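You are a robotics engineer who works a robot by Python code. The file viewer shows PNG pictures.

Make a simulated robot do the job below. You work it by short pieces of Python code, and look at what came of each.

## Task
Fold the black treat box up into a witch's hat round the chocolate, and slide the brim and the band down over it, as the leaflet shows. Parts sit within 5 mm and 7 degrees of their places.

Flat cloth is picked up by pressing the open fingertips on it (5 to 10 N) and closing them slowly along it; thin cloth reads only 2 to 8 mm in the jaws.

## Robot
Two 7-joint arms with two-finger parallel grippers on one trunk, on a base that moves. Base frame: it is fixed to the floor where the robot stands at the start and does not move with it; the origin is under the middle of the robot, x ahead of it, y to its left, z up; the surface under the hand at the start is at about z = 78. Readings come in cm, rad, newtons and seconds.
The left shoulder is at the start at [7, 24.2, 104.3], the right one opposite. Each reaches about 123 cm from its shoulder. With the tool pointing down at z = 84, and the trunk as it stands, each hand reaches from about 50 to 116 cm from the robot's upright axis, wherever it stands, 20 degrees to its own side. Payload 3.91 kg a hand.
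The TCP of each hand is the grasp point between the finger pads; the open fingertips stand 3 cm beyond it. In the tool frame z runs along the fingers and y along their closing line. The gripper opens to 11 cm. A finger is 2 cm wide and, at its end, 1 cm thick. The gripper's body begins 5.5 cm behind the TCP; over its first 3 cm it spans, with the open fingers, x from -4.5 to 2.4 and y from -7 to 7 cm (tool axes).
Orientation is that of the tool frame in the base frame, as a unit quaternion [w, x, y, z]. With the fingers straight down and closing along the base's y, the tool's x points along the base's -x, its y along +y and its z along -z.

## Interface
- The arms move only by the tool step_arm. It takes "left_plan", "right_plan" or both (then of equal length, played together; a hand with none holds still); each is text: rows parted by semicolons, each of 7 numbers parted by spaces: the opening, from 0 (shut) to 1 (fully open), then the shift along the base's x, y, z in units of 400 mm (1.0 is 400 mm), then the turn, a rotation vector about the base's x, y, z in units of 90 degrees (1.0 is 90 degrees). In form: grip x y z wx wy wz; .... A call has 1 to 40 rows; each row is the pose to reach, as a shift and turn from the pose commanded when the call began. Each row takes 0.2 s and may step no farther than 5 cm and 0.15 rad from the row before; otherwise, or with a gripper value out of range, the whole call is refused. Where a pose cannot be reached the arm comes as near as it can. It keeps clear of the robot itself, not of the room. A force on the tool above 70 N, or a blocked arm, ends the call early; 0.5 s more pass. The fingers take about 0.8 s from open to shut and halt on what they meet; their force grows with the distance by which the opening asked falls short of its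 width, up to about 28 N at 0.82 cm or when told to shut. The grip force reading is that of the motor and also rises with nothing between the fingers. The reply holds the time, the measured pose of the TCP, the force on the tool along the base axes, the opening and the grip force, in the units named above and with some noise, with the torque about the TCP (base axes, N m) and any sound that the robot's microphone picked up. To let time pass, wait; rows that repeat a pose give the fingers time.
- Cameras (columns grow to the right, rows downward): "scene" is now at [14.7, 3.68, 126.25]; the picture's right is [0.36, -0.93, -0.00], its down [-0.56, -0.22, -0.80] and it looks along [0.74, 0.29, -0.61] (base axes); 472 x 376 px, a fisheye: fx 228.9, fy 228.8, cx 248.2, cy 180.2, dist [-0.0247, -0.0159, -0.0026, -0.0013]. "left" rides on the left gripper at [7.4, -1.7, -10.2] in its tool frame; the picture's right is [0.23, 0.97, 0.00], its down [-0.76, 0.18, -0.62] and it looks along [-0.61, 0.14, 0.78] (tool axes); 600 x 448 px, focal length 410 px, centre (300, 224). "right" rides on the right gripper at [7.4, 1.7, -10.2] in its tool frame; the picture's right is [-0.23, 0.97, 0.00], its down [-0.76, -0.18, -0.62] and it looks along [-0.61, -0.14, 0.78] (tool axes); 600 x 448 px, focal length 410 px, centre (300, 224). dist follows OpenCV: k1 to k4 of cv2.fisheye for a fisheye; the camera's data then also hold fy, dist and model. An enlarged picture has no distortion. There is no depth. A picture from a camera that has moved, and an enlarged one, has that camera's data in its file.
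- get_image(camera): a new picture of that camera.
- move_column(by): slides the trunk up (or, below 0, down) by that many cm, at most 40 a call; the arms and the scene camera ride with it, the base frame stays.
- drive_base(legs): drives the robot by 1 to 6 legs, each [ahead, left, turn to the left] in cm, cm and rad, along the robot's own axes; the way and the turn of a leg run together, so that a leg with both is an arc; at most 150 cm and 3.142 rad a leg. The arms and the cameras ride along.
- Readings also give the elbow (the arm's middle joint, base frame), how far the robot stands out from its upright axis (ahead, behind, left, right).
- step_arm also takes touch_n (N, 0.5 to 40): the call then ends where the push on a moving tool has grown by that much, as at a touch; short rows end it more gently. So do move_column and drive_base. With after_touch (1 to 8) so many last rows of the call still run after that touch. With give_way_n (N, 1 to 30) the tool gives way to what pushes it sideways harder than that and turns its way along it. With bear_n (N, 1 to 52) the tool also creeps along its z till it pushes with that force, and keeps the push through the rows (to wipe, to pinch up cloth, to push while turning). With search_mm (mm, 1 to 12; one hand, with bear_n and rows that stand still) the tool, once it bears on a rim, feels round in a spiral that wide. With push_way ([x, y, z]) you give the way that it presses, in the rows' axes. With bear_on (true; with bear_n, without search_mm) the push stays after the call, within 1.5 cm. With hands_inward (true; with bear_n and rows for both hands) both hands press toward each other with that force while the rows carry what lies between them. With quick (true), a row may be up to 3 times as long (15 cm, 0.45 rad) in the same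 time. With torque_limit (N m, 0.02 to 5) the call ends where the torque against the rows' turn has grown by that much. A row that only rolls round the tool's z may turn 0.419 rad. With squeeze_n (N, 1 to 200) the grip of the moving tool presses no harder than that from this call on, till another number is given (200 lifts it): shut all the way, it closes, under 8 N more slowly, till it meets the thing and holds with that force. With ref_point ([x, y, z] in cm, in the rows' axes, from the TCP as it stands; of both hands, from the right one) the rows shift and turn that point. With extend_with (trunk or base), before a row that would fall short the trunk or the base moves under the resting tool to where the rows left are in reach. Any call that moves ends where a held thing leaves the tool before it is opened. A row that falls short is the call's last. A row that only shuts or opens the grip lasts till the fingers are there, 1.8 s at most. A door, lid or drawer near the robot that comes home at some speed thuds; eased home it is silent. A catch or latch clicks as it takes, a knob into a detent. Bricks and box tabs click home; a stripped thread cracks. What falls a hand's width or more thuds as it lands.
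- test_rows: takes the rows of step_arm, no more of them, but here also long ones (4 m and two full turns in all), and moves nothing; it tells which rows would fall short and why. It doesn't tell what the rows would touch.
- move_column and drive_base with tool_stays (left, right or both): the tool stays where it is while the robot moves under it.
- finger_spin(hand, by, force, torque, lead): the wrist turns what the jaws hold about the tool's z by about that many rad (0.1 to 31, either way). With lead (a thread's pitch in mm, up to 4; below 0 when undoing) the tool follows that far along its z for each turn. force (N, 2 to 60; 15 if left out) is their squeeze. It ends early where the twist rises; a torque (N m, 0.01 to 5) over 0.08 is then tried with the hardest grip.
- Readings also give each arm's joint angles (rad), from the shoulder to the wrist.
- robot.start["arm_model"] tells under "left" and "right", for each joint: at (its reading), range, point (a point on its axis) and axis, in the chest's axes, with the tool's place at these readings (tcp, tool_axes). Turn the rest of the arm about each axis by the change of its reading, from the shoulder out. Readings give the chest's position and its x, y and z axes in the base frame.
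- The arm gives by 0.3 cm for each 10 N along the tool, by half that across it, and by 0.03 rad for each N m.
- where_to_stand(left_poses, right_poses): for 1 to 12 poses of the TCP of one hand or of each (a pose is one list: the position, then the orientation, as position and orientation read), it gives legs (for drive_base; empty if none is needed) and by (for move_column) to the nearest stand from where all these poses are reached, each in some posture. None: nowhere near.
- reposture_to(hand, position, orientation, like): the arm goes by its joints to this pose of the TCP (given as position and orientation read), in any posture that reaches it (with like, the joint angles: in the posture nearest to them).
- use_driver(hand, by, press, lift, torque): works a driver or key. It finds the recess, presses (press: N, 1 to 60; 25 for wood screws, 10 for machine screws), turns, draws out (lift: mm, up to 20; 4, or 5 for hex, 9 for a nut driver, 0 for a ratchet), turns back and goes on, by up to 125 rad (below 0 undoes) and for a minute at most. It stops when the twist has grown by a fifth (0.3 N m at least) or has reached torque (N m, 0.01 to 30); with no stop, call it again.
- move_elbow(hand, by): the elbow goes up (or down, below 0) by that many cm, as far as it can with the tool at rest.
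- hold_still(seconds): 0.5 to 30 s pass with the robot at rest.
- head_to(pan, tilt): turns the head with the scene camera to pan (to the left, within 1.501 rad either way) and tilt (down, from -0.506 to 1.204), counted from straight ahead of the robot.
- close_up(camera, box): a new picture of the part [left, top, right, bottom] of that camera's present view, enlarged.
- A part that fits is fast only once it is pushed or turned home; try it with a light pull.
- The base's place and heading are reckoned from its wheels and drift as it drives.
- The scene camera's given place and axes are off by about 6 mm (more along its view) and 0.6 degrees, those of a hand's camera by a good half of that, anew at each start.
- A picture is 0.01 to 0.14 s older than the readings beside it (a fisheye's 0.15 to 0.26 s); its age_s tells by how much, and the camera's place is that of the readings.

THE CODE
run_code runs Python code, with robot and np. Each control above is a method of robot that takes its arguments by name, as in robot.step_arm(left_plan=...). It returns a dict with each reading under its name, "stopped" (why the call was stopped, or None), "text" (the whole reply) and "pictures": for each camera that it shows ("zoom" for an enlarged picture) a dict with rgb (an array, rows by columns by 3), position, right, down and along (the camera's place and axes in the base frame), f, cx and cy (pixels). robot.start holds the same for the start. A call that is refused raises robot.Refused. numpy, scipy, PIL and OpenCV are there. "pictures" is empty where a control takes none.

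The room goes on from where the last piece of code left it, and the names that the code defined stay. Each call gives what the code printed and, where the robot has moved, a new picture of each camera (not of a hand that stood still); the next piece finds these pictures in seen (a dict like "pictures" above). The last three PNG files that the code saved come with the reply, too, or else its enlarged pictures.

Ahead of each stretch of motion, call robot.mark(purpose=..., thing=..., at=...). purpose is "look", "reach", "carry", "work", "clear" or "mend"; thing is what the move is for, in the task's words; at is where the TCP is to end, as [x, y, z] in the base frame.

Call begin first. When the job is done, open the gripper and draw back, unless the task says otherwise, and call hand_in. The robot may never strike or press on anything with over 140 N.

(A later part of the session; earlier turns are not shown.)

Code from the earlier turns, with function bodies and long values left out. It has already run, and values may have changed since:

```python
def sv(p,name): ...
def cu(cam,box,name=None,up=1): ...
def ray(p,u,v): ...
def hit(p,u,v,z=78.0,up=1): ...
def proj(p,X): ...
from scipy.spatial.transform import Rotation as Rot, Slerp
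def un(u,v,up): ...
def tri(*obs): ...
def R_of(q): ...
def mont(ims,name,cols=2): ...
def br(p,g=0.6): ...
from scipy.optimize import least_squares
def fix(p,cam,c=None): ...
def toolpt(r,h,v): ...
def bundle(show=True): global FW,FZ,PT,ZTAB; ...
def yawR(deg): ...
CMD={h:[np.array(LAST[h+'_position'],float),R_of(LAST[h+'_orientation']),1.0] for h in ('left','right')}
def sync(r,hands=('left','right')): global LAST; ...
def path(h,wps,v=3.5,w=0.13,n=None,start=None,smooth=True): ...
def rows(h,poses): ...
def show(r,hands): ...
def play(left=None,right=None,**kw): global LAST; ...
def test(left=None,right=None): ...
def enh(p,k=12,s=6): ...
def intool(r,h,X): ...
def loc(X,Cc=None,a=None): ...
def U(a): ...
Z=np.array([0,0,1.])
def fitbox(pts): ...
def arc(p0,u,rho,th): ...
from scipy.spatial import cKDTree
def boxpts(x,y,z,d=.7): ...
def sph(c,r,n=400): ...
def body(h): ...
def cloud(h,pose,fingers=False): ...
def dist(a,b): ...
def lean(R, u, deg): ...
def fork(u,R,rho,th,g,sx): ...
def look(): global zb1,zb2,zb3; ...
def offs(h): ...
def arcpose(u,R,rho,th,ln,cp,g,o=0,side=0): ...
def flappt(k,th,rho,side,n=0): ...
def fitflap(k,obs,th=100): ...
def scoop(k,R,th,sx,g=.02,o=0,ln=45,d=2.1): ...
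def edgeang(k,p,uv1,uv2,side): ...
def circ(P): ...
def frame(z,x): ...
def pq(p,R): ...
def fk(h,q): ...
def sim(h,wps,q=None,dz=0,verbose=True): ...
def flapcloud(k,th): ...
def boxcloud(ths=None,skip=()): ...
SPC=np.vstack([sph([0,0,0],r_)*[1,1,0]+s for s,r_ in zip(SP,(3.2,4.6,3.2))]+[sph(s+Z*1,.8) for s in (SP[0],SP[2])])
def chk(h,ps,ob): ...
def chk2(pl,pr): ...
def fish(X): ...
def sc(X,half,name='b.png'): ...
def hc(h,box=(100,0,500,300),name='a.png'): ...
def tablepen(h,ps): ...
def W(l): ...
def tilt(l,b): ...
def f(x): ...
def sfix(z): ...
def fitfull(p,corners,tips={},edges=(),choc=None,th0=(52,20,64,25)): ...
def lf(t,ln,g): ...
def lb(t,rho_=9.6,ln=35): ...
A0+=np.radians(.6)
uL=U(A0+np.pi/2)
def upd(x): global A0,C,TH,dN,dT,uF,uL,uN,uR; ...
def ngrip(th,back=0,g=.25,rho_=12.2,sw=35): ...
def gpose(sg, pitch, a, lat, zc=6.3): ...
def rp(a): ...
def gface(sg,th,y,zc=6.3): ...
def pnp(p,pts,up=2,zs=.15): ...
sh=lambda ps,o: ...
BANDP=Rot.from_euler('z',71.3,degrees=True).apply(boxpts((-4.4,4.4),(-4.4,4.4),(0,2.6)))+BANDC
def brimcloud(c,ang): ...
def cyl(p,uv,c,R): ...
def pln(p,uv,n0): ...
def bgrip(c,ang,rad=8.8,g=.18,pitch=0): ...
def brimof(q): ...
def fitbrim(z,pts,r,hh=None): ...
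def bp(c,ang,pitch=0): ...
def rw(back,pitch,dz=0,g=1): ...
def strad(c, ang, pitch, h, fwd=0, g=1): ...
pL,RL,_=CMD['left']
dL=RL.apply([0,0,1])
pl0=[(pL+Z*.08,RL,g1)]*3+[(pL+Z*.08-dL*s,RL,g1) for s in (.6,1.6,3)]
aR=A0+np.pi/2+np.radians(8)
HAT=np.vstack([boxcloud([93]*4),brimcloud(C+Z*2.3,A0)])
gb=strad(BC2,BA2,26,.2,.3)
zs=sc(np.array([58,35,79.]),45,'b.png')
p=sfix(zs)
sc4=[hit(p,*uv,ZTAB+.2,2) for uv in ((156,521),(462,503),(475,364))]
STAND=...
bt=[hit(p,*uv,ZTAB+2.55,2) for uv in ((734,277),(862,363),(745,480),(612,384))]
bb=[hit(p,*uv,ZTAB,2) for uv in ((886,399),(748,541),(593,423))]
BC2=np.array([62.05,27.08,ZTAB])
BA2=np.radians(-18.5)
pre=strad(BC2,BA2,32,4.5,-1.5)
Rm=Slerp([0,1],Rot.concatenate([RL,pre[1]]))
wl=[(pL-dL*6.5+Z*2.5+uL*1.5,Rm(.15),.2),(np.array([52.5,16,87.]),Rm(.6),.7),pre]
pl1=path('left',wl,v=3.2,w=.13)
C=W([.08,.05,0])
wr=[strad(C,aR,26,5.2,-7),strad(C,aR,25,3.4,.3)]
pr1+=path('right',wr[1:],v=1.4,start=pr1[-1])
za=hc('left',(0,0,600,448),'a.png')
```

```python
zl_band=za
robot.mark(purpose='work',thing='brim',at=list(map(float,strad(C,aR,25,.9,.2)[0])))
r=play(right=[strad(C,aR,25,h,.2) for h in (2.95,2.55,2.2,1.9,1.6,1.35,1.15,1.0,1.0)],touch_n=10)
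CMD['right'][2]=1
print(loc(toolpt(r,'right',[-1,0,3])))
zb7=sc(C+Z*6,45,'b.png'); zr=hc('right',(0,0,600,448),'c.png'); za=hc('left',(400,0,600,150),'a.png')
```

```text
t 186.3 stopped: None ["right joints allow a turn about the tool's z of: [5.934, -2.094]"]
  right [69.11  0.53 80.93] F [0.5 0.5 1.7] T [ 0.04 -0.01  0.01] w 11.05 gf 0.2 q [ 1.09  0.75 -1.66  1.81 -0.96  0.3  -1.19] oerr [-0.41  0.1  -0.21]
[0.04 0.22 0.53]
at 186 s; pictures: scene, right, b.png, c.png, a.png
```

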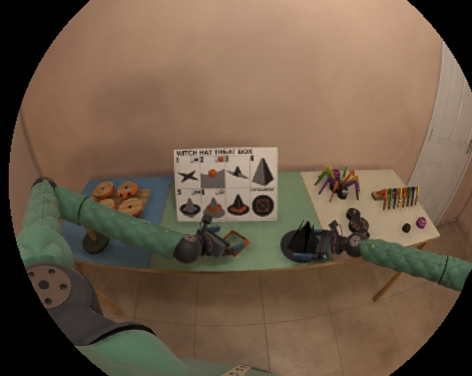

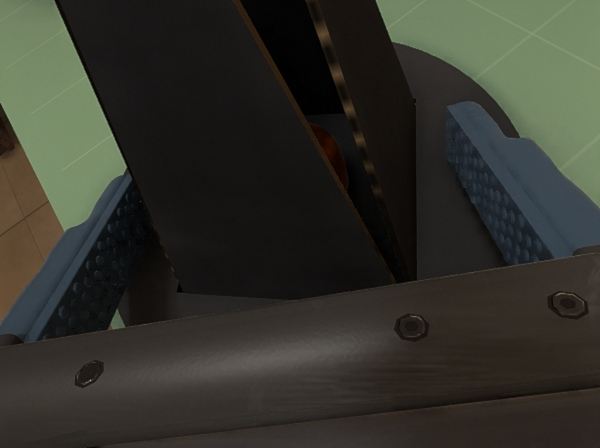

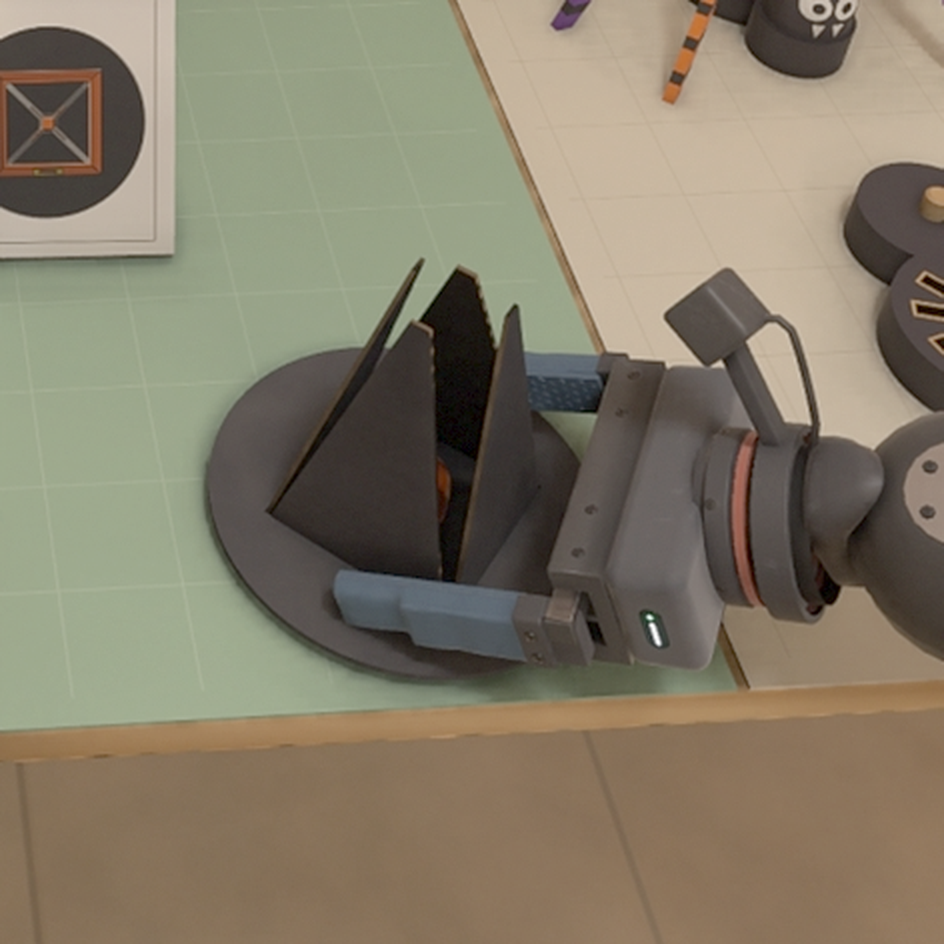

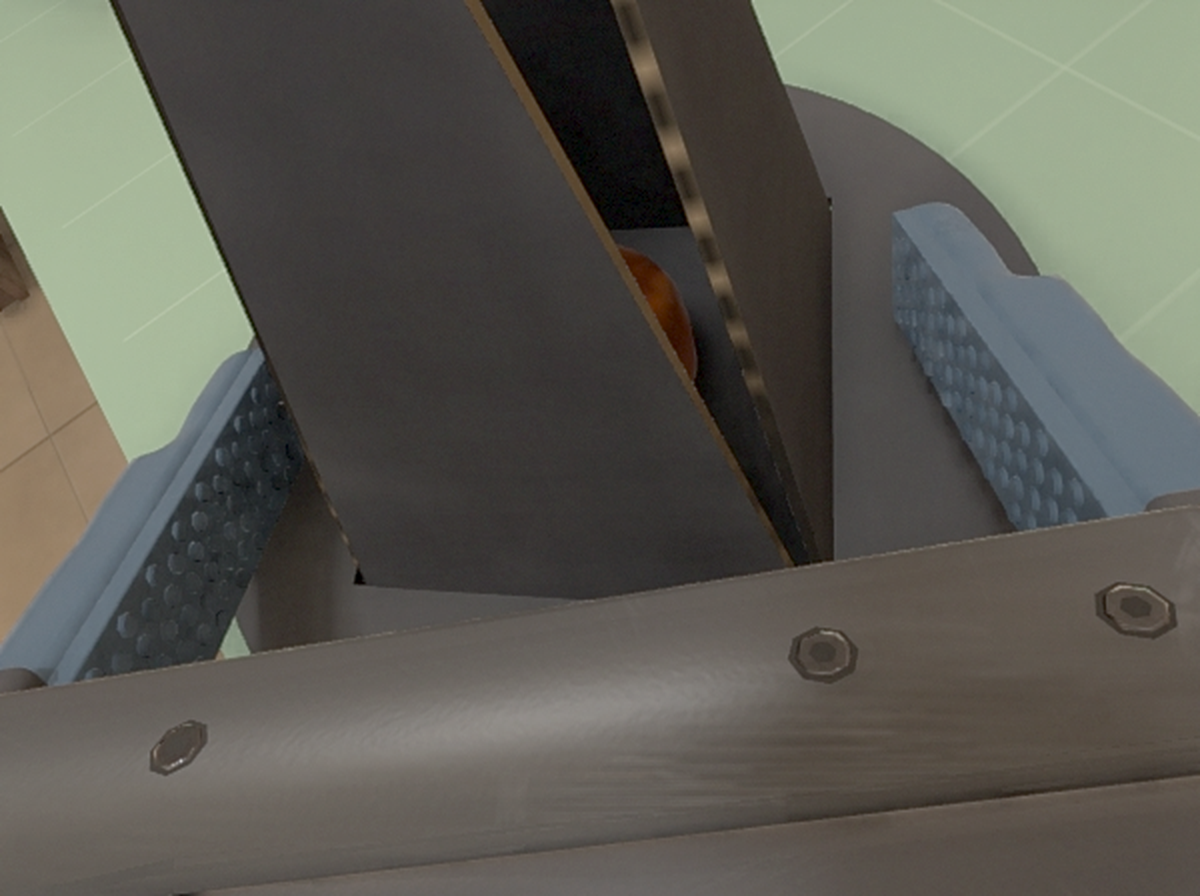

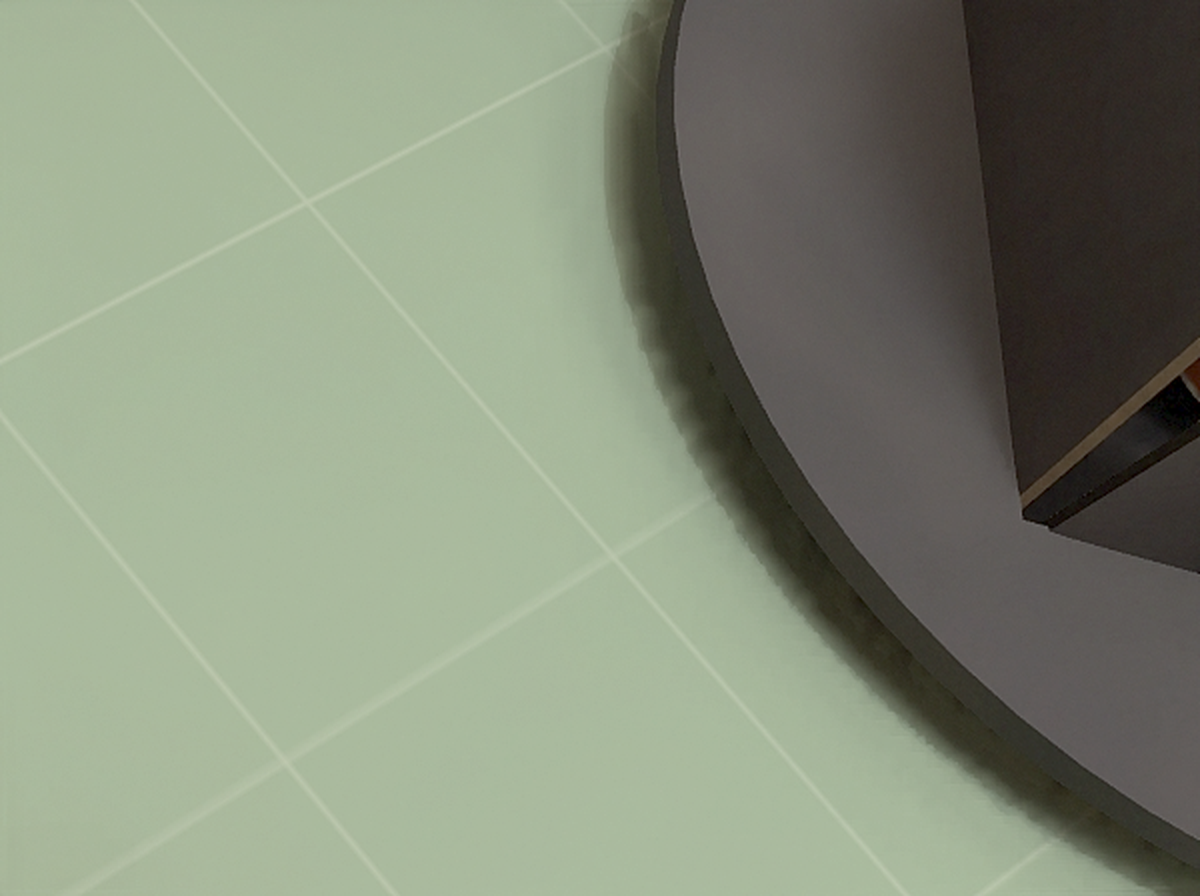

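```python
def tips(z,tp):
    p=sfix(z); o=[]
    for k,uv in tp.items():
        s=least_squares(lambda t:proj(p,flappt(k,t[0],14,0))-np.array(un(*uv,2)),[98.]); o.append(s.x[0]); print(k,round(s.x[0],1),s.fun,loc(hit(p,*uv,flappt(k,s.x[0],14,0)[2],2)))
    return o
tips(zb7,{0:(467,270),1:(420,261),2:(423,324),3:(513,309)})
def brimh(p,pts):
    # height of the brim's top rim at these pixels, taking it as centred
    for uv in pts:
        s=least_squares(lambda h:np.linalg.norm(loc(hit(p,*uv,C[2]+h[0],2))[:2])-8,[.8]); print(uv,loc(hit(p,*uv,C[2]+s.x[0],2)))
print(tri((sfix(zb7),*un(267,511,2)),(fix(za,'left'),*un(1023,519,2)))[0]-C, loc(hit(sfix(zb7),267,511,C[2]+.9,2)))
for h in (.6,.9,1.2): print(h,loc(hit(fix(zr,'right'),354,584,C[2]+h,2)),loc(hit(fix(zr,'right'),832,198,C[2]+h,2)),loc(hit(fix(za,'left'),1023,519,C[2]+h,2)),loc(hit(sfix(zb7),267,511,C[2]+h,2)))
```

```text
0 103.1 [-0.62 -0.36] [ 1.02 -0.05 13.56]
1 101.0 [-1.59  2.47] [ 0.3   1.54 13.66]
2 96.3 [1.18 0.87] [-2.63  0.11 13.83]
3 98.0 [-0.06  0.18] [ 0.02 -2.25 13.78]
[-2.26  5.13  0.33] [-4.    4.19  0.9 ]
0.6 [-4.25 -3.6   0.6 ] [4.59 3.98 0.6 ] [-3.71  4.63  0.6 ] [-3.79  4.27  0.6 ]
0.9 [-4.08 -3.69  0.9 ] [4.55 3.72 0.9 ] [-4.01  4.96  0.9 ] [-4.    4.19  0.9 ]
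1.2 [-3.92 -3.78  1.2 ] [4.52 3.45 1.2 ] [-4.31  5.3   1.2 ] [-4.22  4.12  1.2 ]
at 186 s; pictures: none, as the robot has not moved
```

```python
r=play(right=[strad(C,aR,25,h,.2) for h in (.85,.72,.68,.68)],touch_n=7)
CMD['right'][2]=1
print(loc(toolpt(r,'right',[-1,0,3])))
zb7=sc(C+Z*6,45,'b.png'); za=hc('left',(400,0,600,150),'a.png')
p=fix(zl_band,'left')
bt=[hit(p,*uv,ZTAB+2.55,2) for uv in ((451,181),(756,249),(734,545),(384,484))]; bb=[hit(p,*uv,ZTAB,2) for uv in ((352,540),(723,601),(427,217))]
print(np.mean(bt,0),[round(np.linalg.norm(bt[i]-bt[i-1]),2) for i in range(4)],[round(np.degrees(np.arctan2(*(bt[i]-bt[i-1])[1::-1]))%90-90,1) for i in range(4)],(bb[1]+bb[2])/2,np.linalg.norm(bb[0]-bb[1]))
```

```text
t 187.4 stopped: None ["right joints allow a turn about the tool's z of: [5.934, -2.094]"]
  right [69.16  0.36 80.87] F [0.  0.  3.5] T [ 0.06 -0.18 -0.01] w 11.05 gf 0.0 q [ 1.08  0.74 -1.66  1.8  -0.96  0.3  -1.19] oerr [-0.19 -0.   -0.08]
[0.13 0.08 0.48]
[62.01 27.08 80.59] [np.float64(7.22), np.float64(7.27), np.float64(7.27), np.float64(7.2)] [np.float64(-18.5), np.float64(-18.4), np.float64(-19.1), np.float64(-18.8)] [61.97 27.09 78.04] 8.58174505022798
at 187 s; pictures: scene, b.png, a.png
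```

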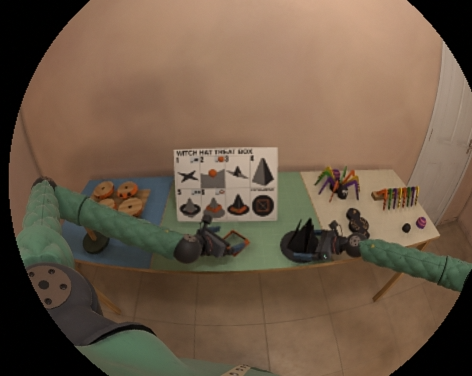

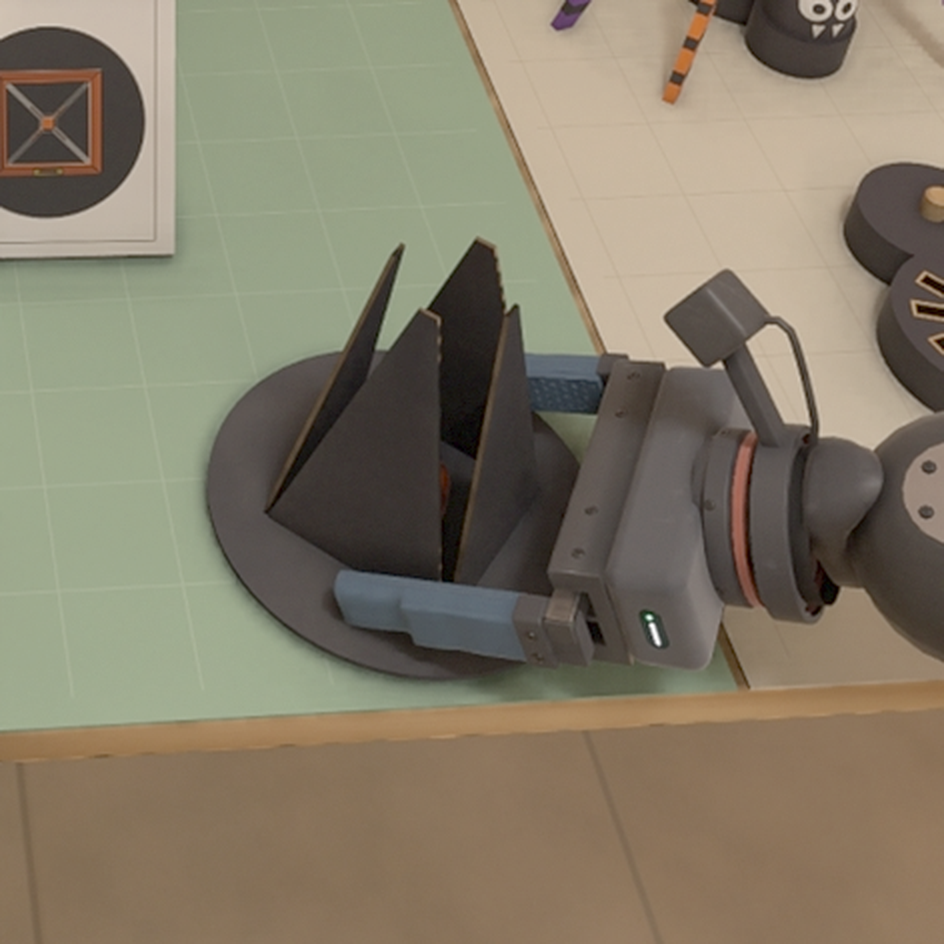

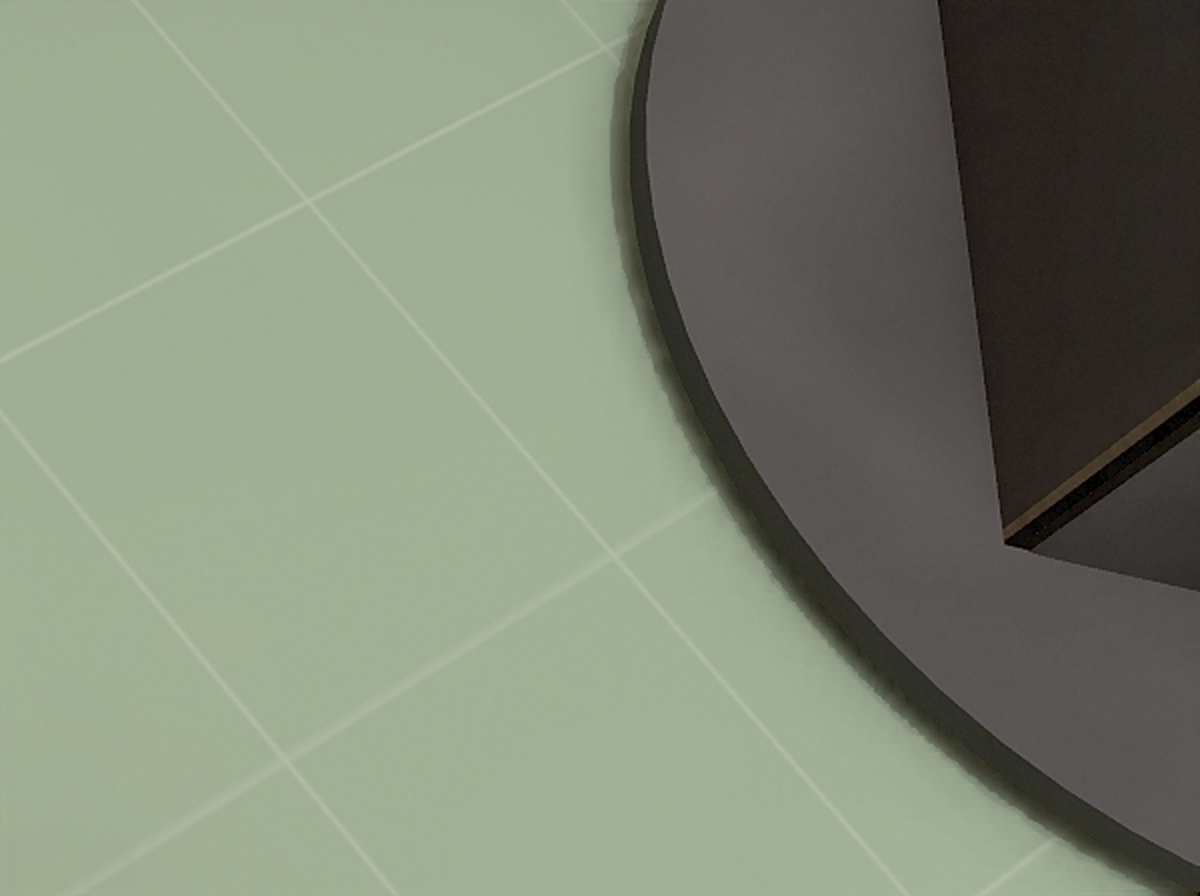

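```python
BC2=np.array([62.0,27.08,ZTAB]); BA2=np.radians(-18.6)
wr=[strad(C,aR,25,1.3,.1),strad(C,aR,25,2.2,-.3),strad(C,aR,25,3.1,-1.4)]
pr=wr+path('right',[strad(C,aR+np.radians(2),25,5,-7),strad(C,aR+np.radians(8),25,8,-13)],v=1.9,start=wr[-1])
ol=offs('left'); print(ol)
pl=path('left',sh([strad(BC2,BA2,32,2,.1,.98),strad(BC2,BA2,32,.3,.35,.9)],ol),n=len(pr))
print(chk('right',pr,SPC).min(),chk('right',pr,boxcloud([95]*4)).min(),chk('left',pl,BANDP).min(),chk('left',pl,STAND).min())
robot.mark(purpose='reach',thing='band',at=list(map(float,pl[-1][0])))
r=play(left=pl,right=pr)
print(toolpt(r,'left',[-1,5,3])-BC2,toolpt(r,'left',[-1,-5,3])-BC2)
zb7=sc((C+BC2)/2+Z*5,60,'b.png'); zr=hc('right',(100,0,500,300),'c.png'); za=hc('left',(0,0,600,448),'a.png')
```

```text
[ 0.09 -0.15  0.03]
5.3 1.1 0.5 0.2
t 189.9 stopped: None ["left joints allow a turn about the tool's z of: [1.92, -6.283]", "right joints allow a turn about the tool's z of: [5.411, -1.745]"]
  left [60.33 27.64 80.63] F [0.1 0.1 0.5] T [-0.01  0.    0.03] w 9.86 gf 0.0 q [ 1.03  1.2  -1.82  2.24 -0.29 -0.79 -1.5 ] oerr [-0.16  0.22  0.2 ]
  right [ 69.57 -12.7   88.26] F [-0.8  1.   0.5] T [-0.01  0.    0.  ] w 11.05 gf 0.0 q [ 1.06  0.95 -1.48  1.84 -0.8   0.65 -1.39] oerr [-0.07 -0.15 -0.47]
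[-1.35 -4.83  0.17] [1.81 4.66 0.13]
at 190 s; pictures: scene, right, left, b.png, c.png, a.png
```

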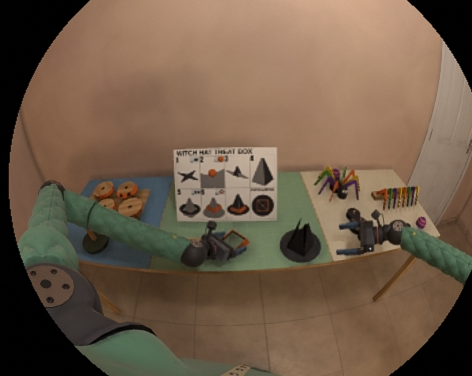

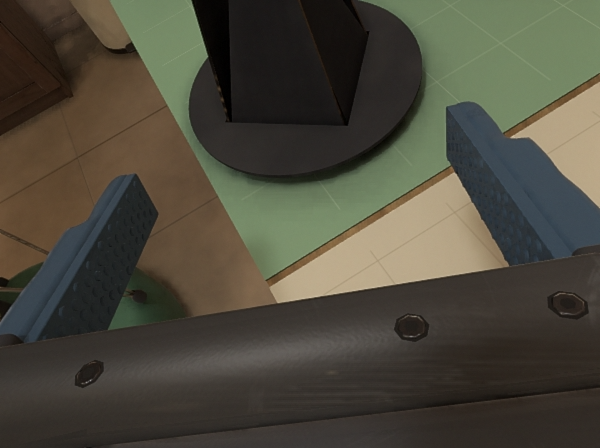

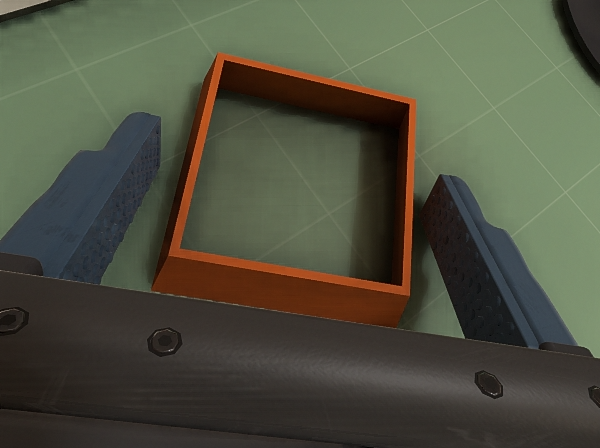

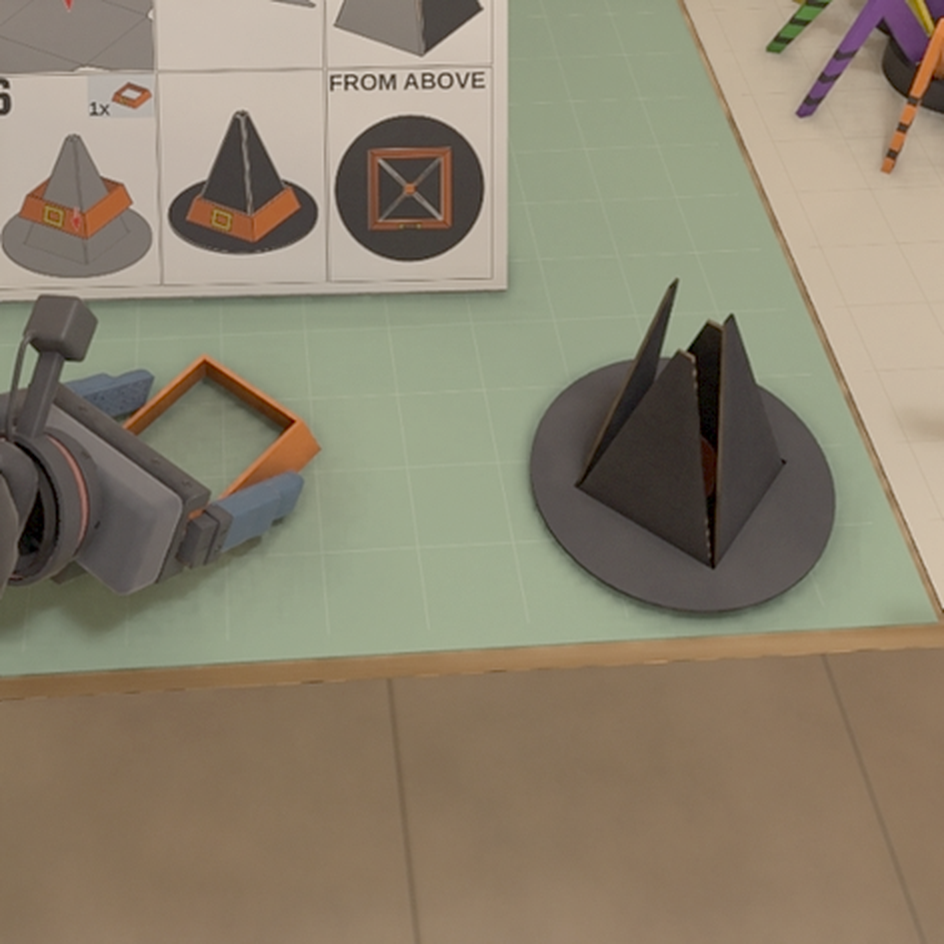

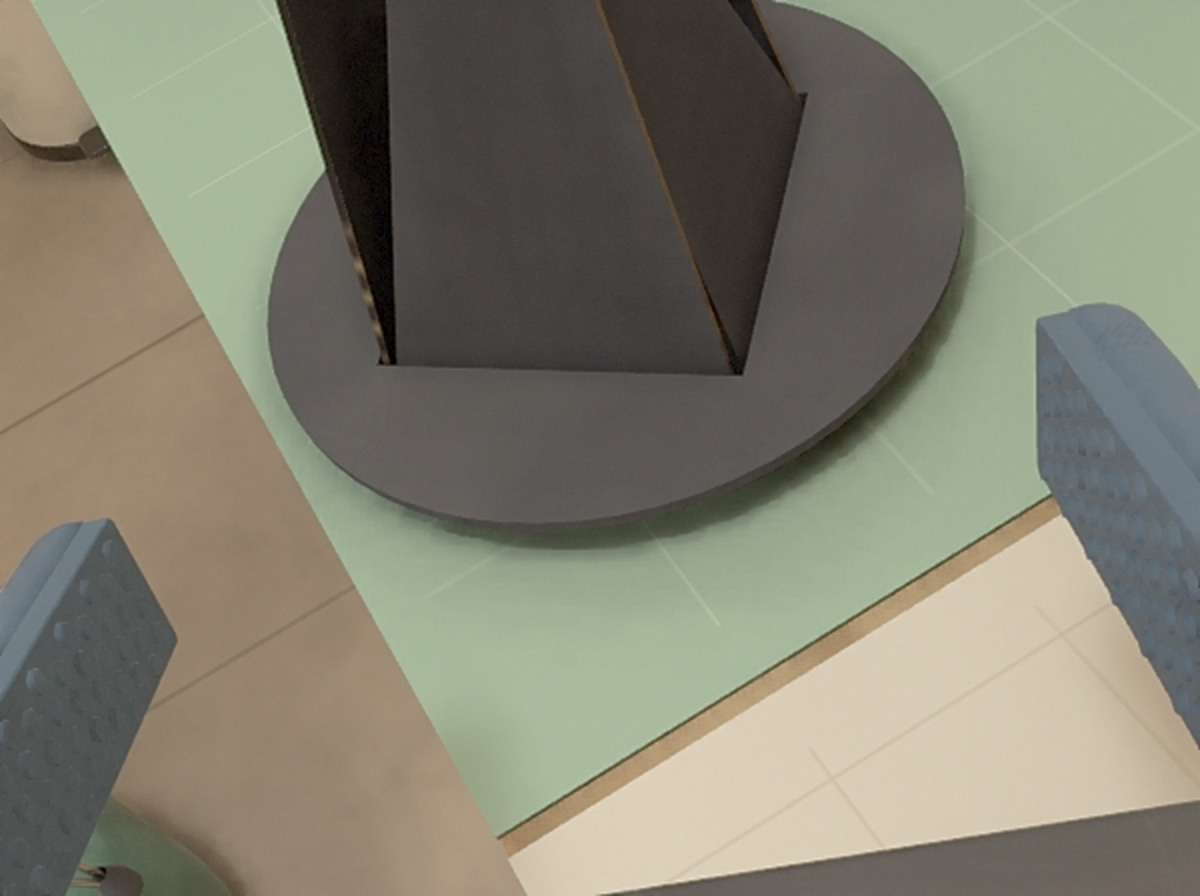

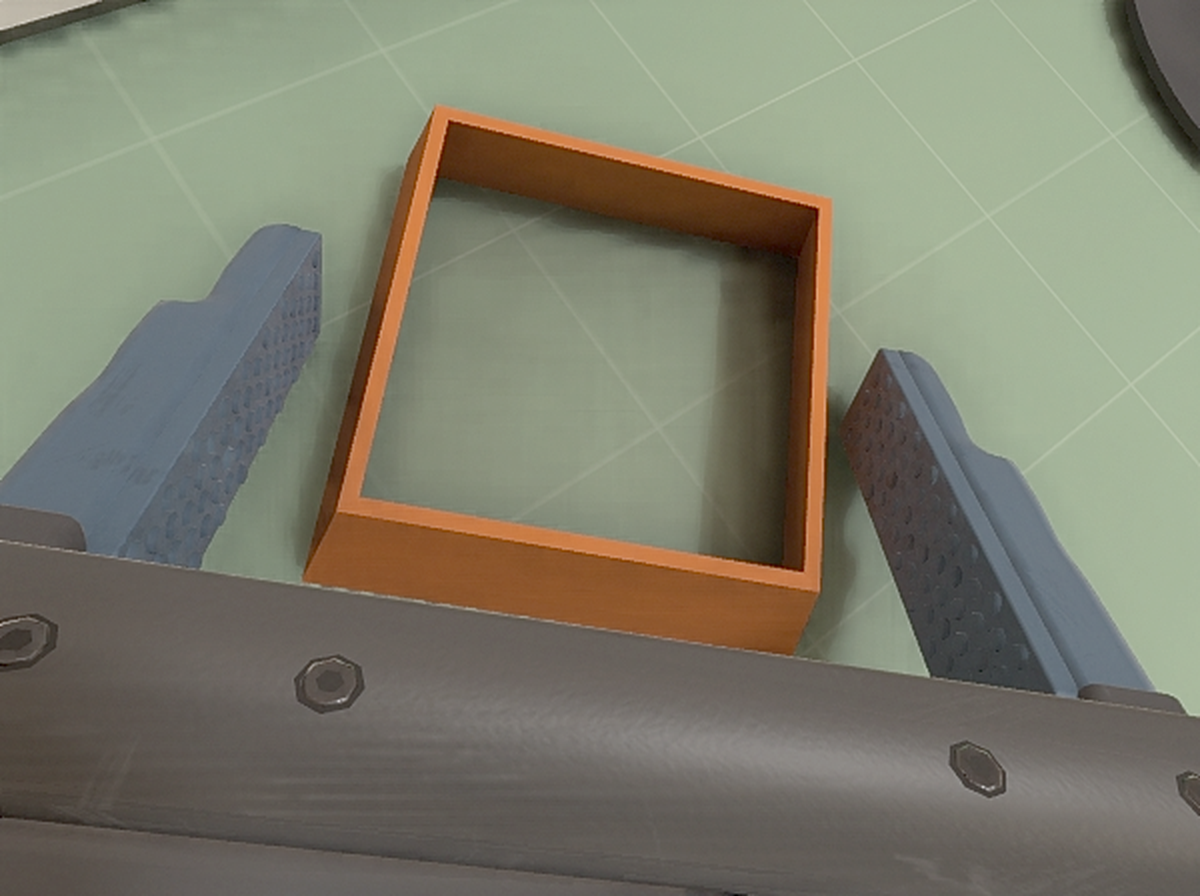

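```python
pB,RB,_=CMD['left']; gB=7.85/11
r=play(left=[(pB,RB,g) for g in (.85,.81,.77,.74,gB,gB)])
za0=hc('left',(0,0,600,448),'c.png')
if 8.1<r['left_gripper_width']<8.9 and r['left_grip_force']>10:
    robot.mark(purpose='carry',thing='band',at=list(map(float,strad(C,A0,32,15,.3)[0])))
    r=play(left=[(pB+Z*h,RB,gB) for h in (.4,1.2,2.5,4)])
za=hc('left',(0,0,600,448),'a.png'); zb8=sc(C+Z*6,40,'b.png')
```

```text
t 192.1 stopped: None ["left joints allow a turn about the tool's z of: [1.92, -6.283]"]
  left [60.31 27.65 80.61] F [0.1 0.  0.6] T [ 0.02 -0.05 -0.01] w 8.39 gf 17.9 q [ 1.03  1.2  -1.82  2.24 -0.31 -0.79 -1.49] oerr [-0.07 -0.21  0.15]
t 193.4 stopped: None ["left joints allow a turn about the tool's z of: [1.745, -6.283]"]
  left [60.37 27.79 84.72] F [ 0.2  0.3 -0.9] T [-0.03  0.01  0.01] w 8.39 gf 18.2 q [ 1.08  1.24 -1.8   2.3  -0.21 -0.8  -1.56] oerr [-0.16 -0.14  0.11]
at 193 s; pictures: scene, left, c.png, a.png, b.png
```

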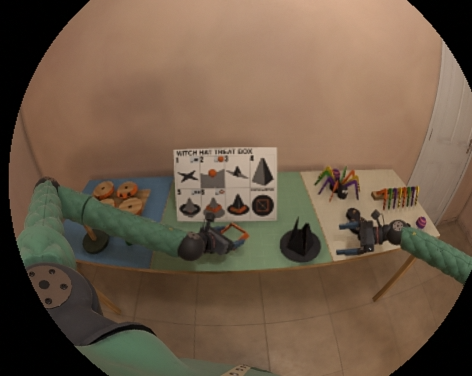

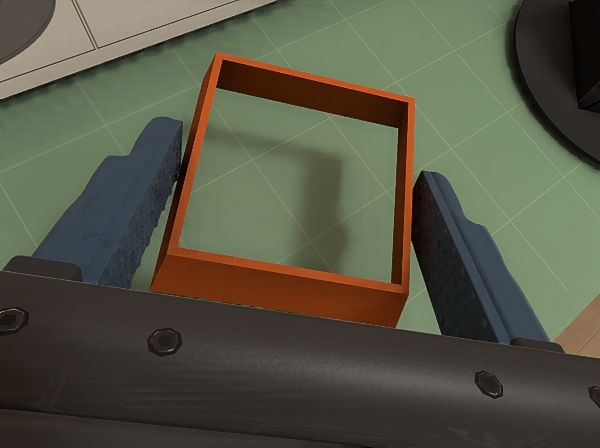

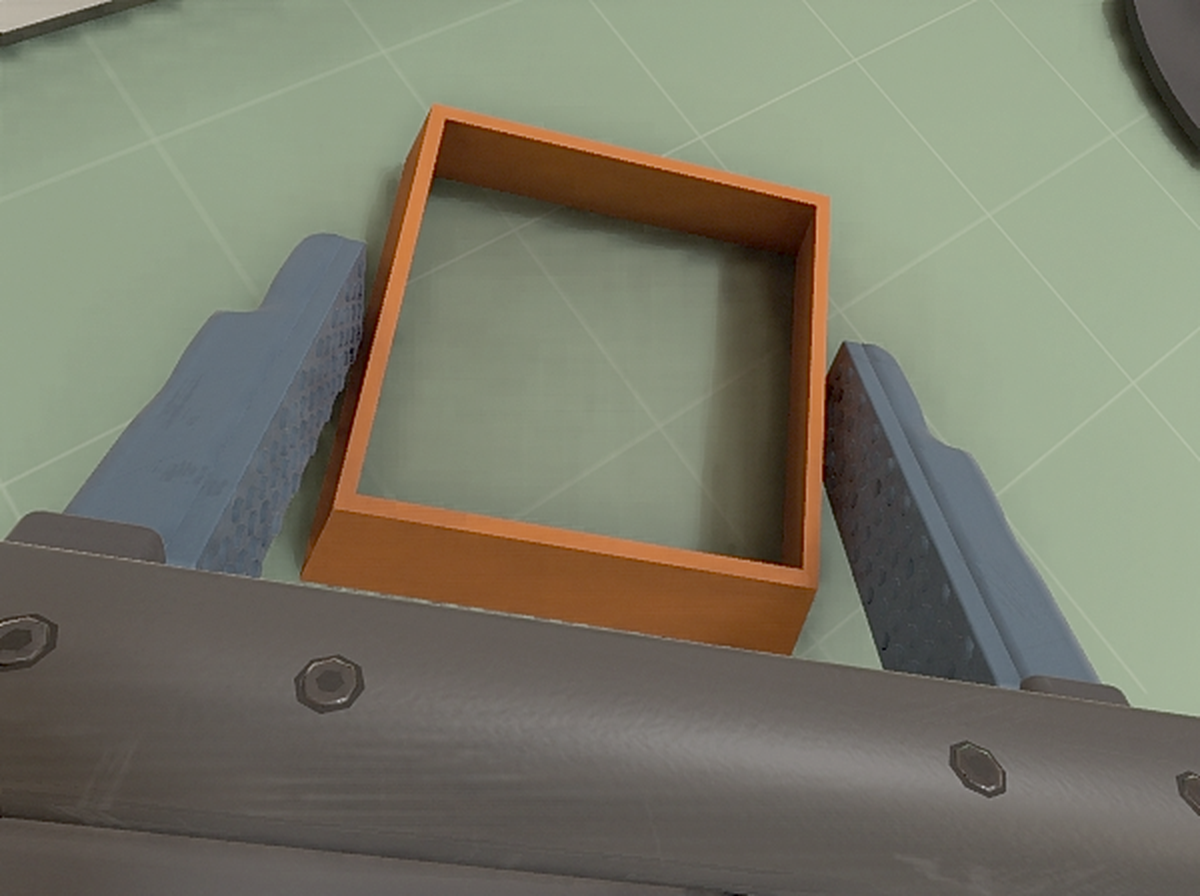

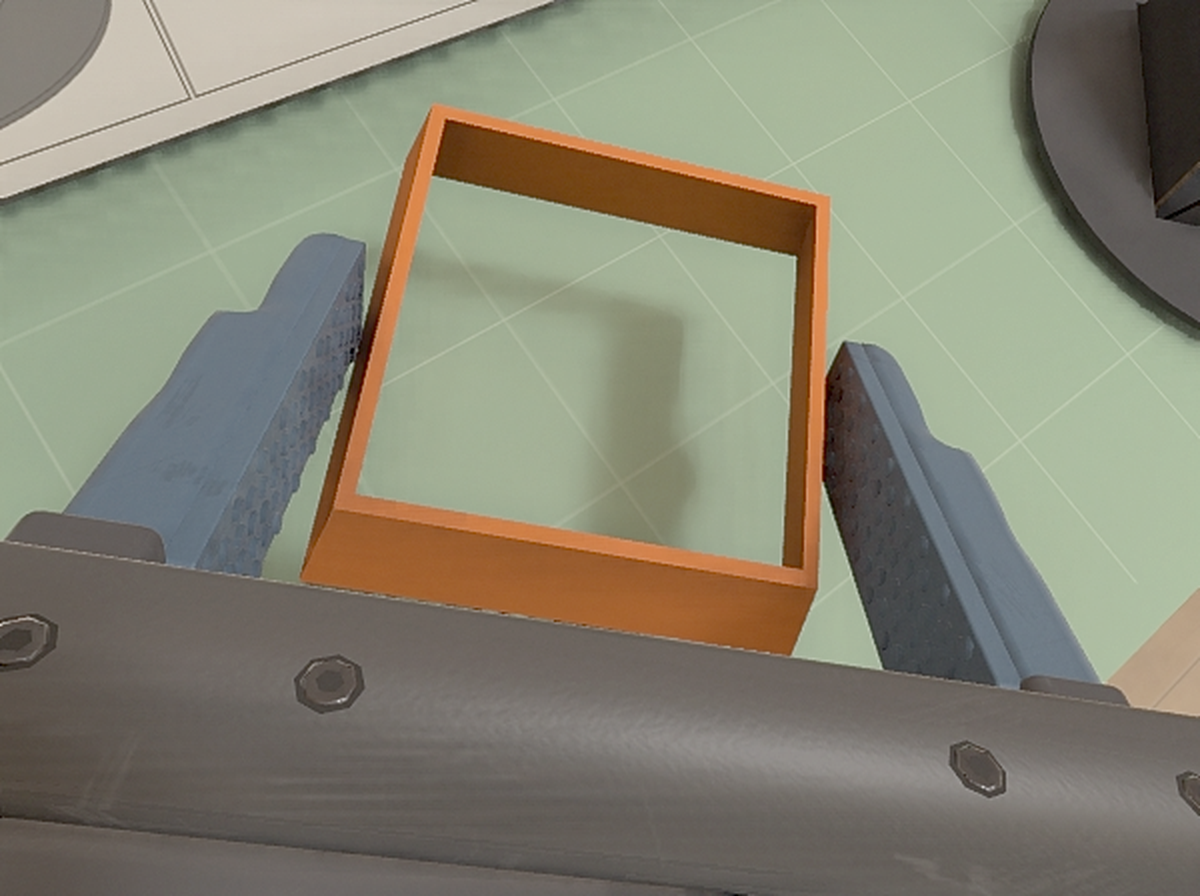

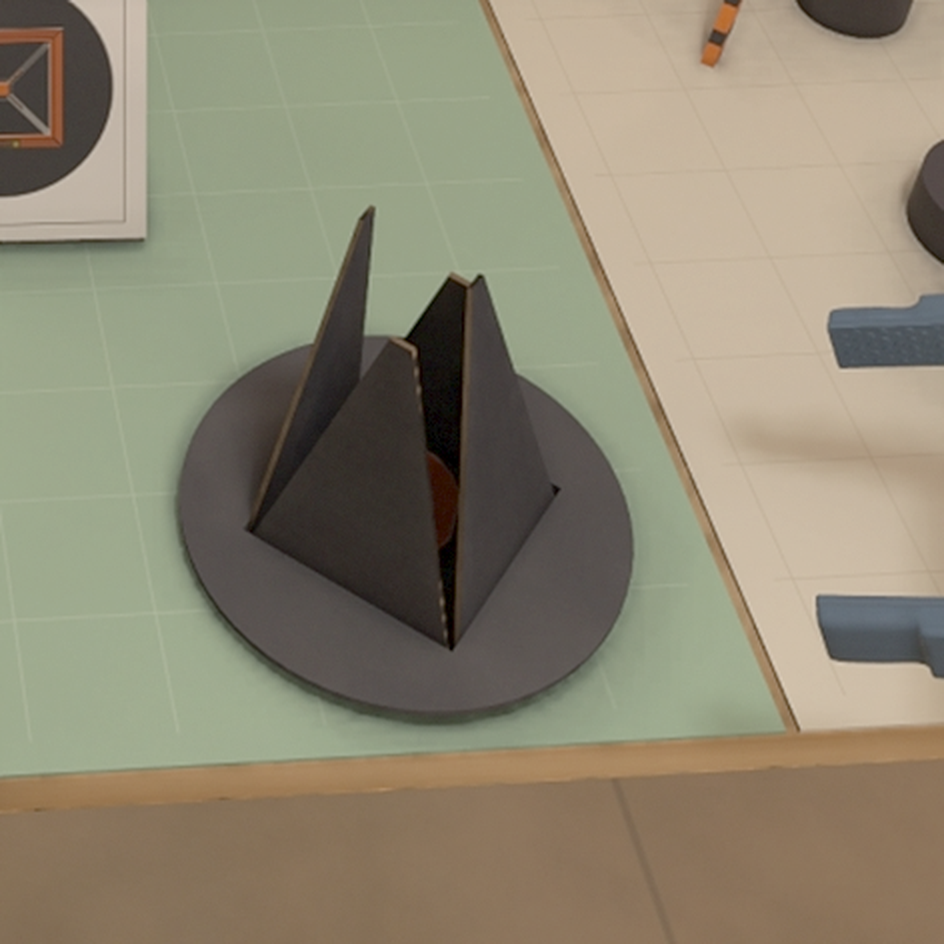

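```python
th=tips(zb8,{0:(460,280),1:(368,212),2:(404,344),3:(477,280)})
tp=np.array([loc(flappt(k,th[k],14,0)) for k in range(4)]); mid=np.array([(tp[0,0]+tp[2,0])/2,(tp[1,1]+tp[3,1])/2,0]); print(mid)
def bd(l,h,da=0): return strad(W([l[0],l[1],0]),A0+np.radians(da),32,h+.15,.25,gB)
pl=path('left',[(pB+Z*11+np.array([1.2,-4,0]),RB,gB),bd(mid+[-2.5,11,0],15.6),bd(mid+[0,2,0],15.3)],v=3.2)+[bd(mid+[0,.5,0],15.1),bd(mid,15)]
r=play(left=pl)
za=hc('left',(0,0,600,448),'a.png'); zb8=sc(C+Z*9,45,'b.png'); zr=hc('right',(100,0,500,300),'c.png')
```

```text
0 107.7 [0.58 0.33] [-0.05  0.04 13.26]
1 92.5 [-1.67  3.26] [ 0.34  3.63 13.91]
2 89.9 [2.78 1.88] [-4.19  0.2  13.92]
3 105.4 [-0.39  1.48] [ 0.13 -0.45 13.42]
[-2.14  1.56  0.  ]
t 196.7 stopped: None ["left joints allow a turn about the tool's z of: [2.094, -4.887]"]
  left [65.91  5.08 95.94] F [ 0.6  0.5 -0.1] T [0.01 0.   0.02] w 8.39 gf 18.4 q [ 1.27  0.76 -1.72  2.31  0.14 -1.3  -1.61] oerr [-0.13 -0.02 -0.03]
at 197 s; pictures: scene, left, a.png, b.png, c.png
```

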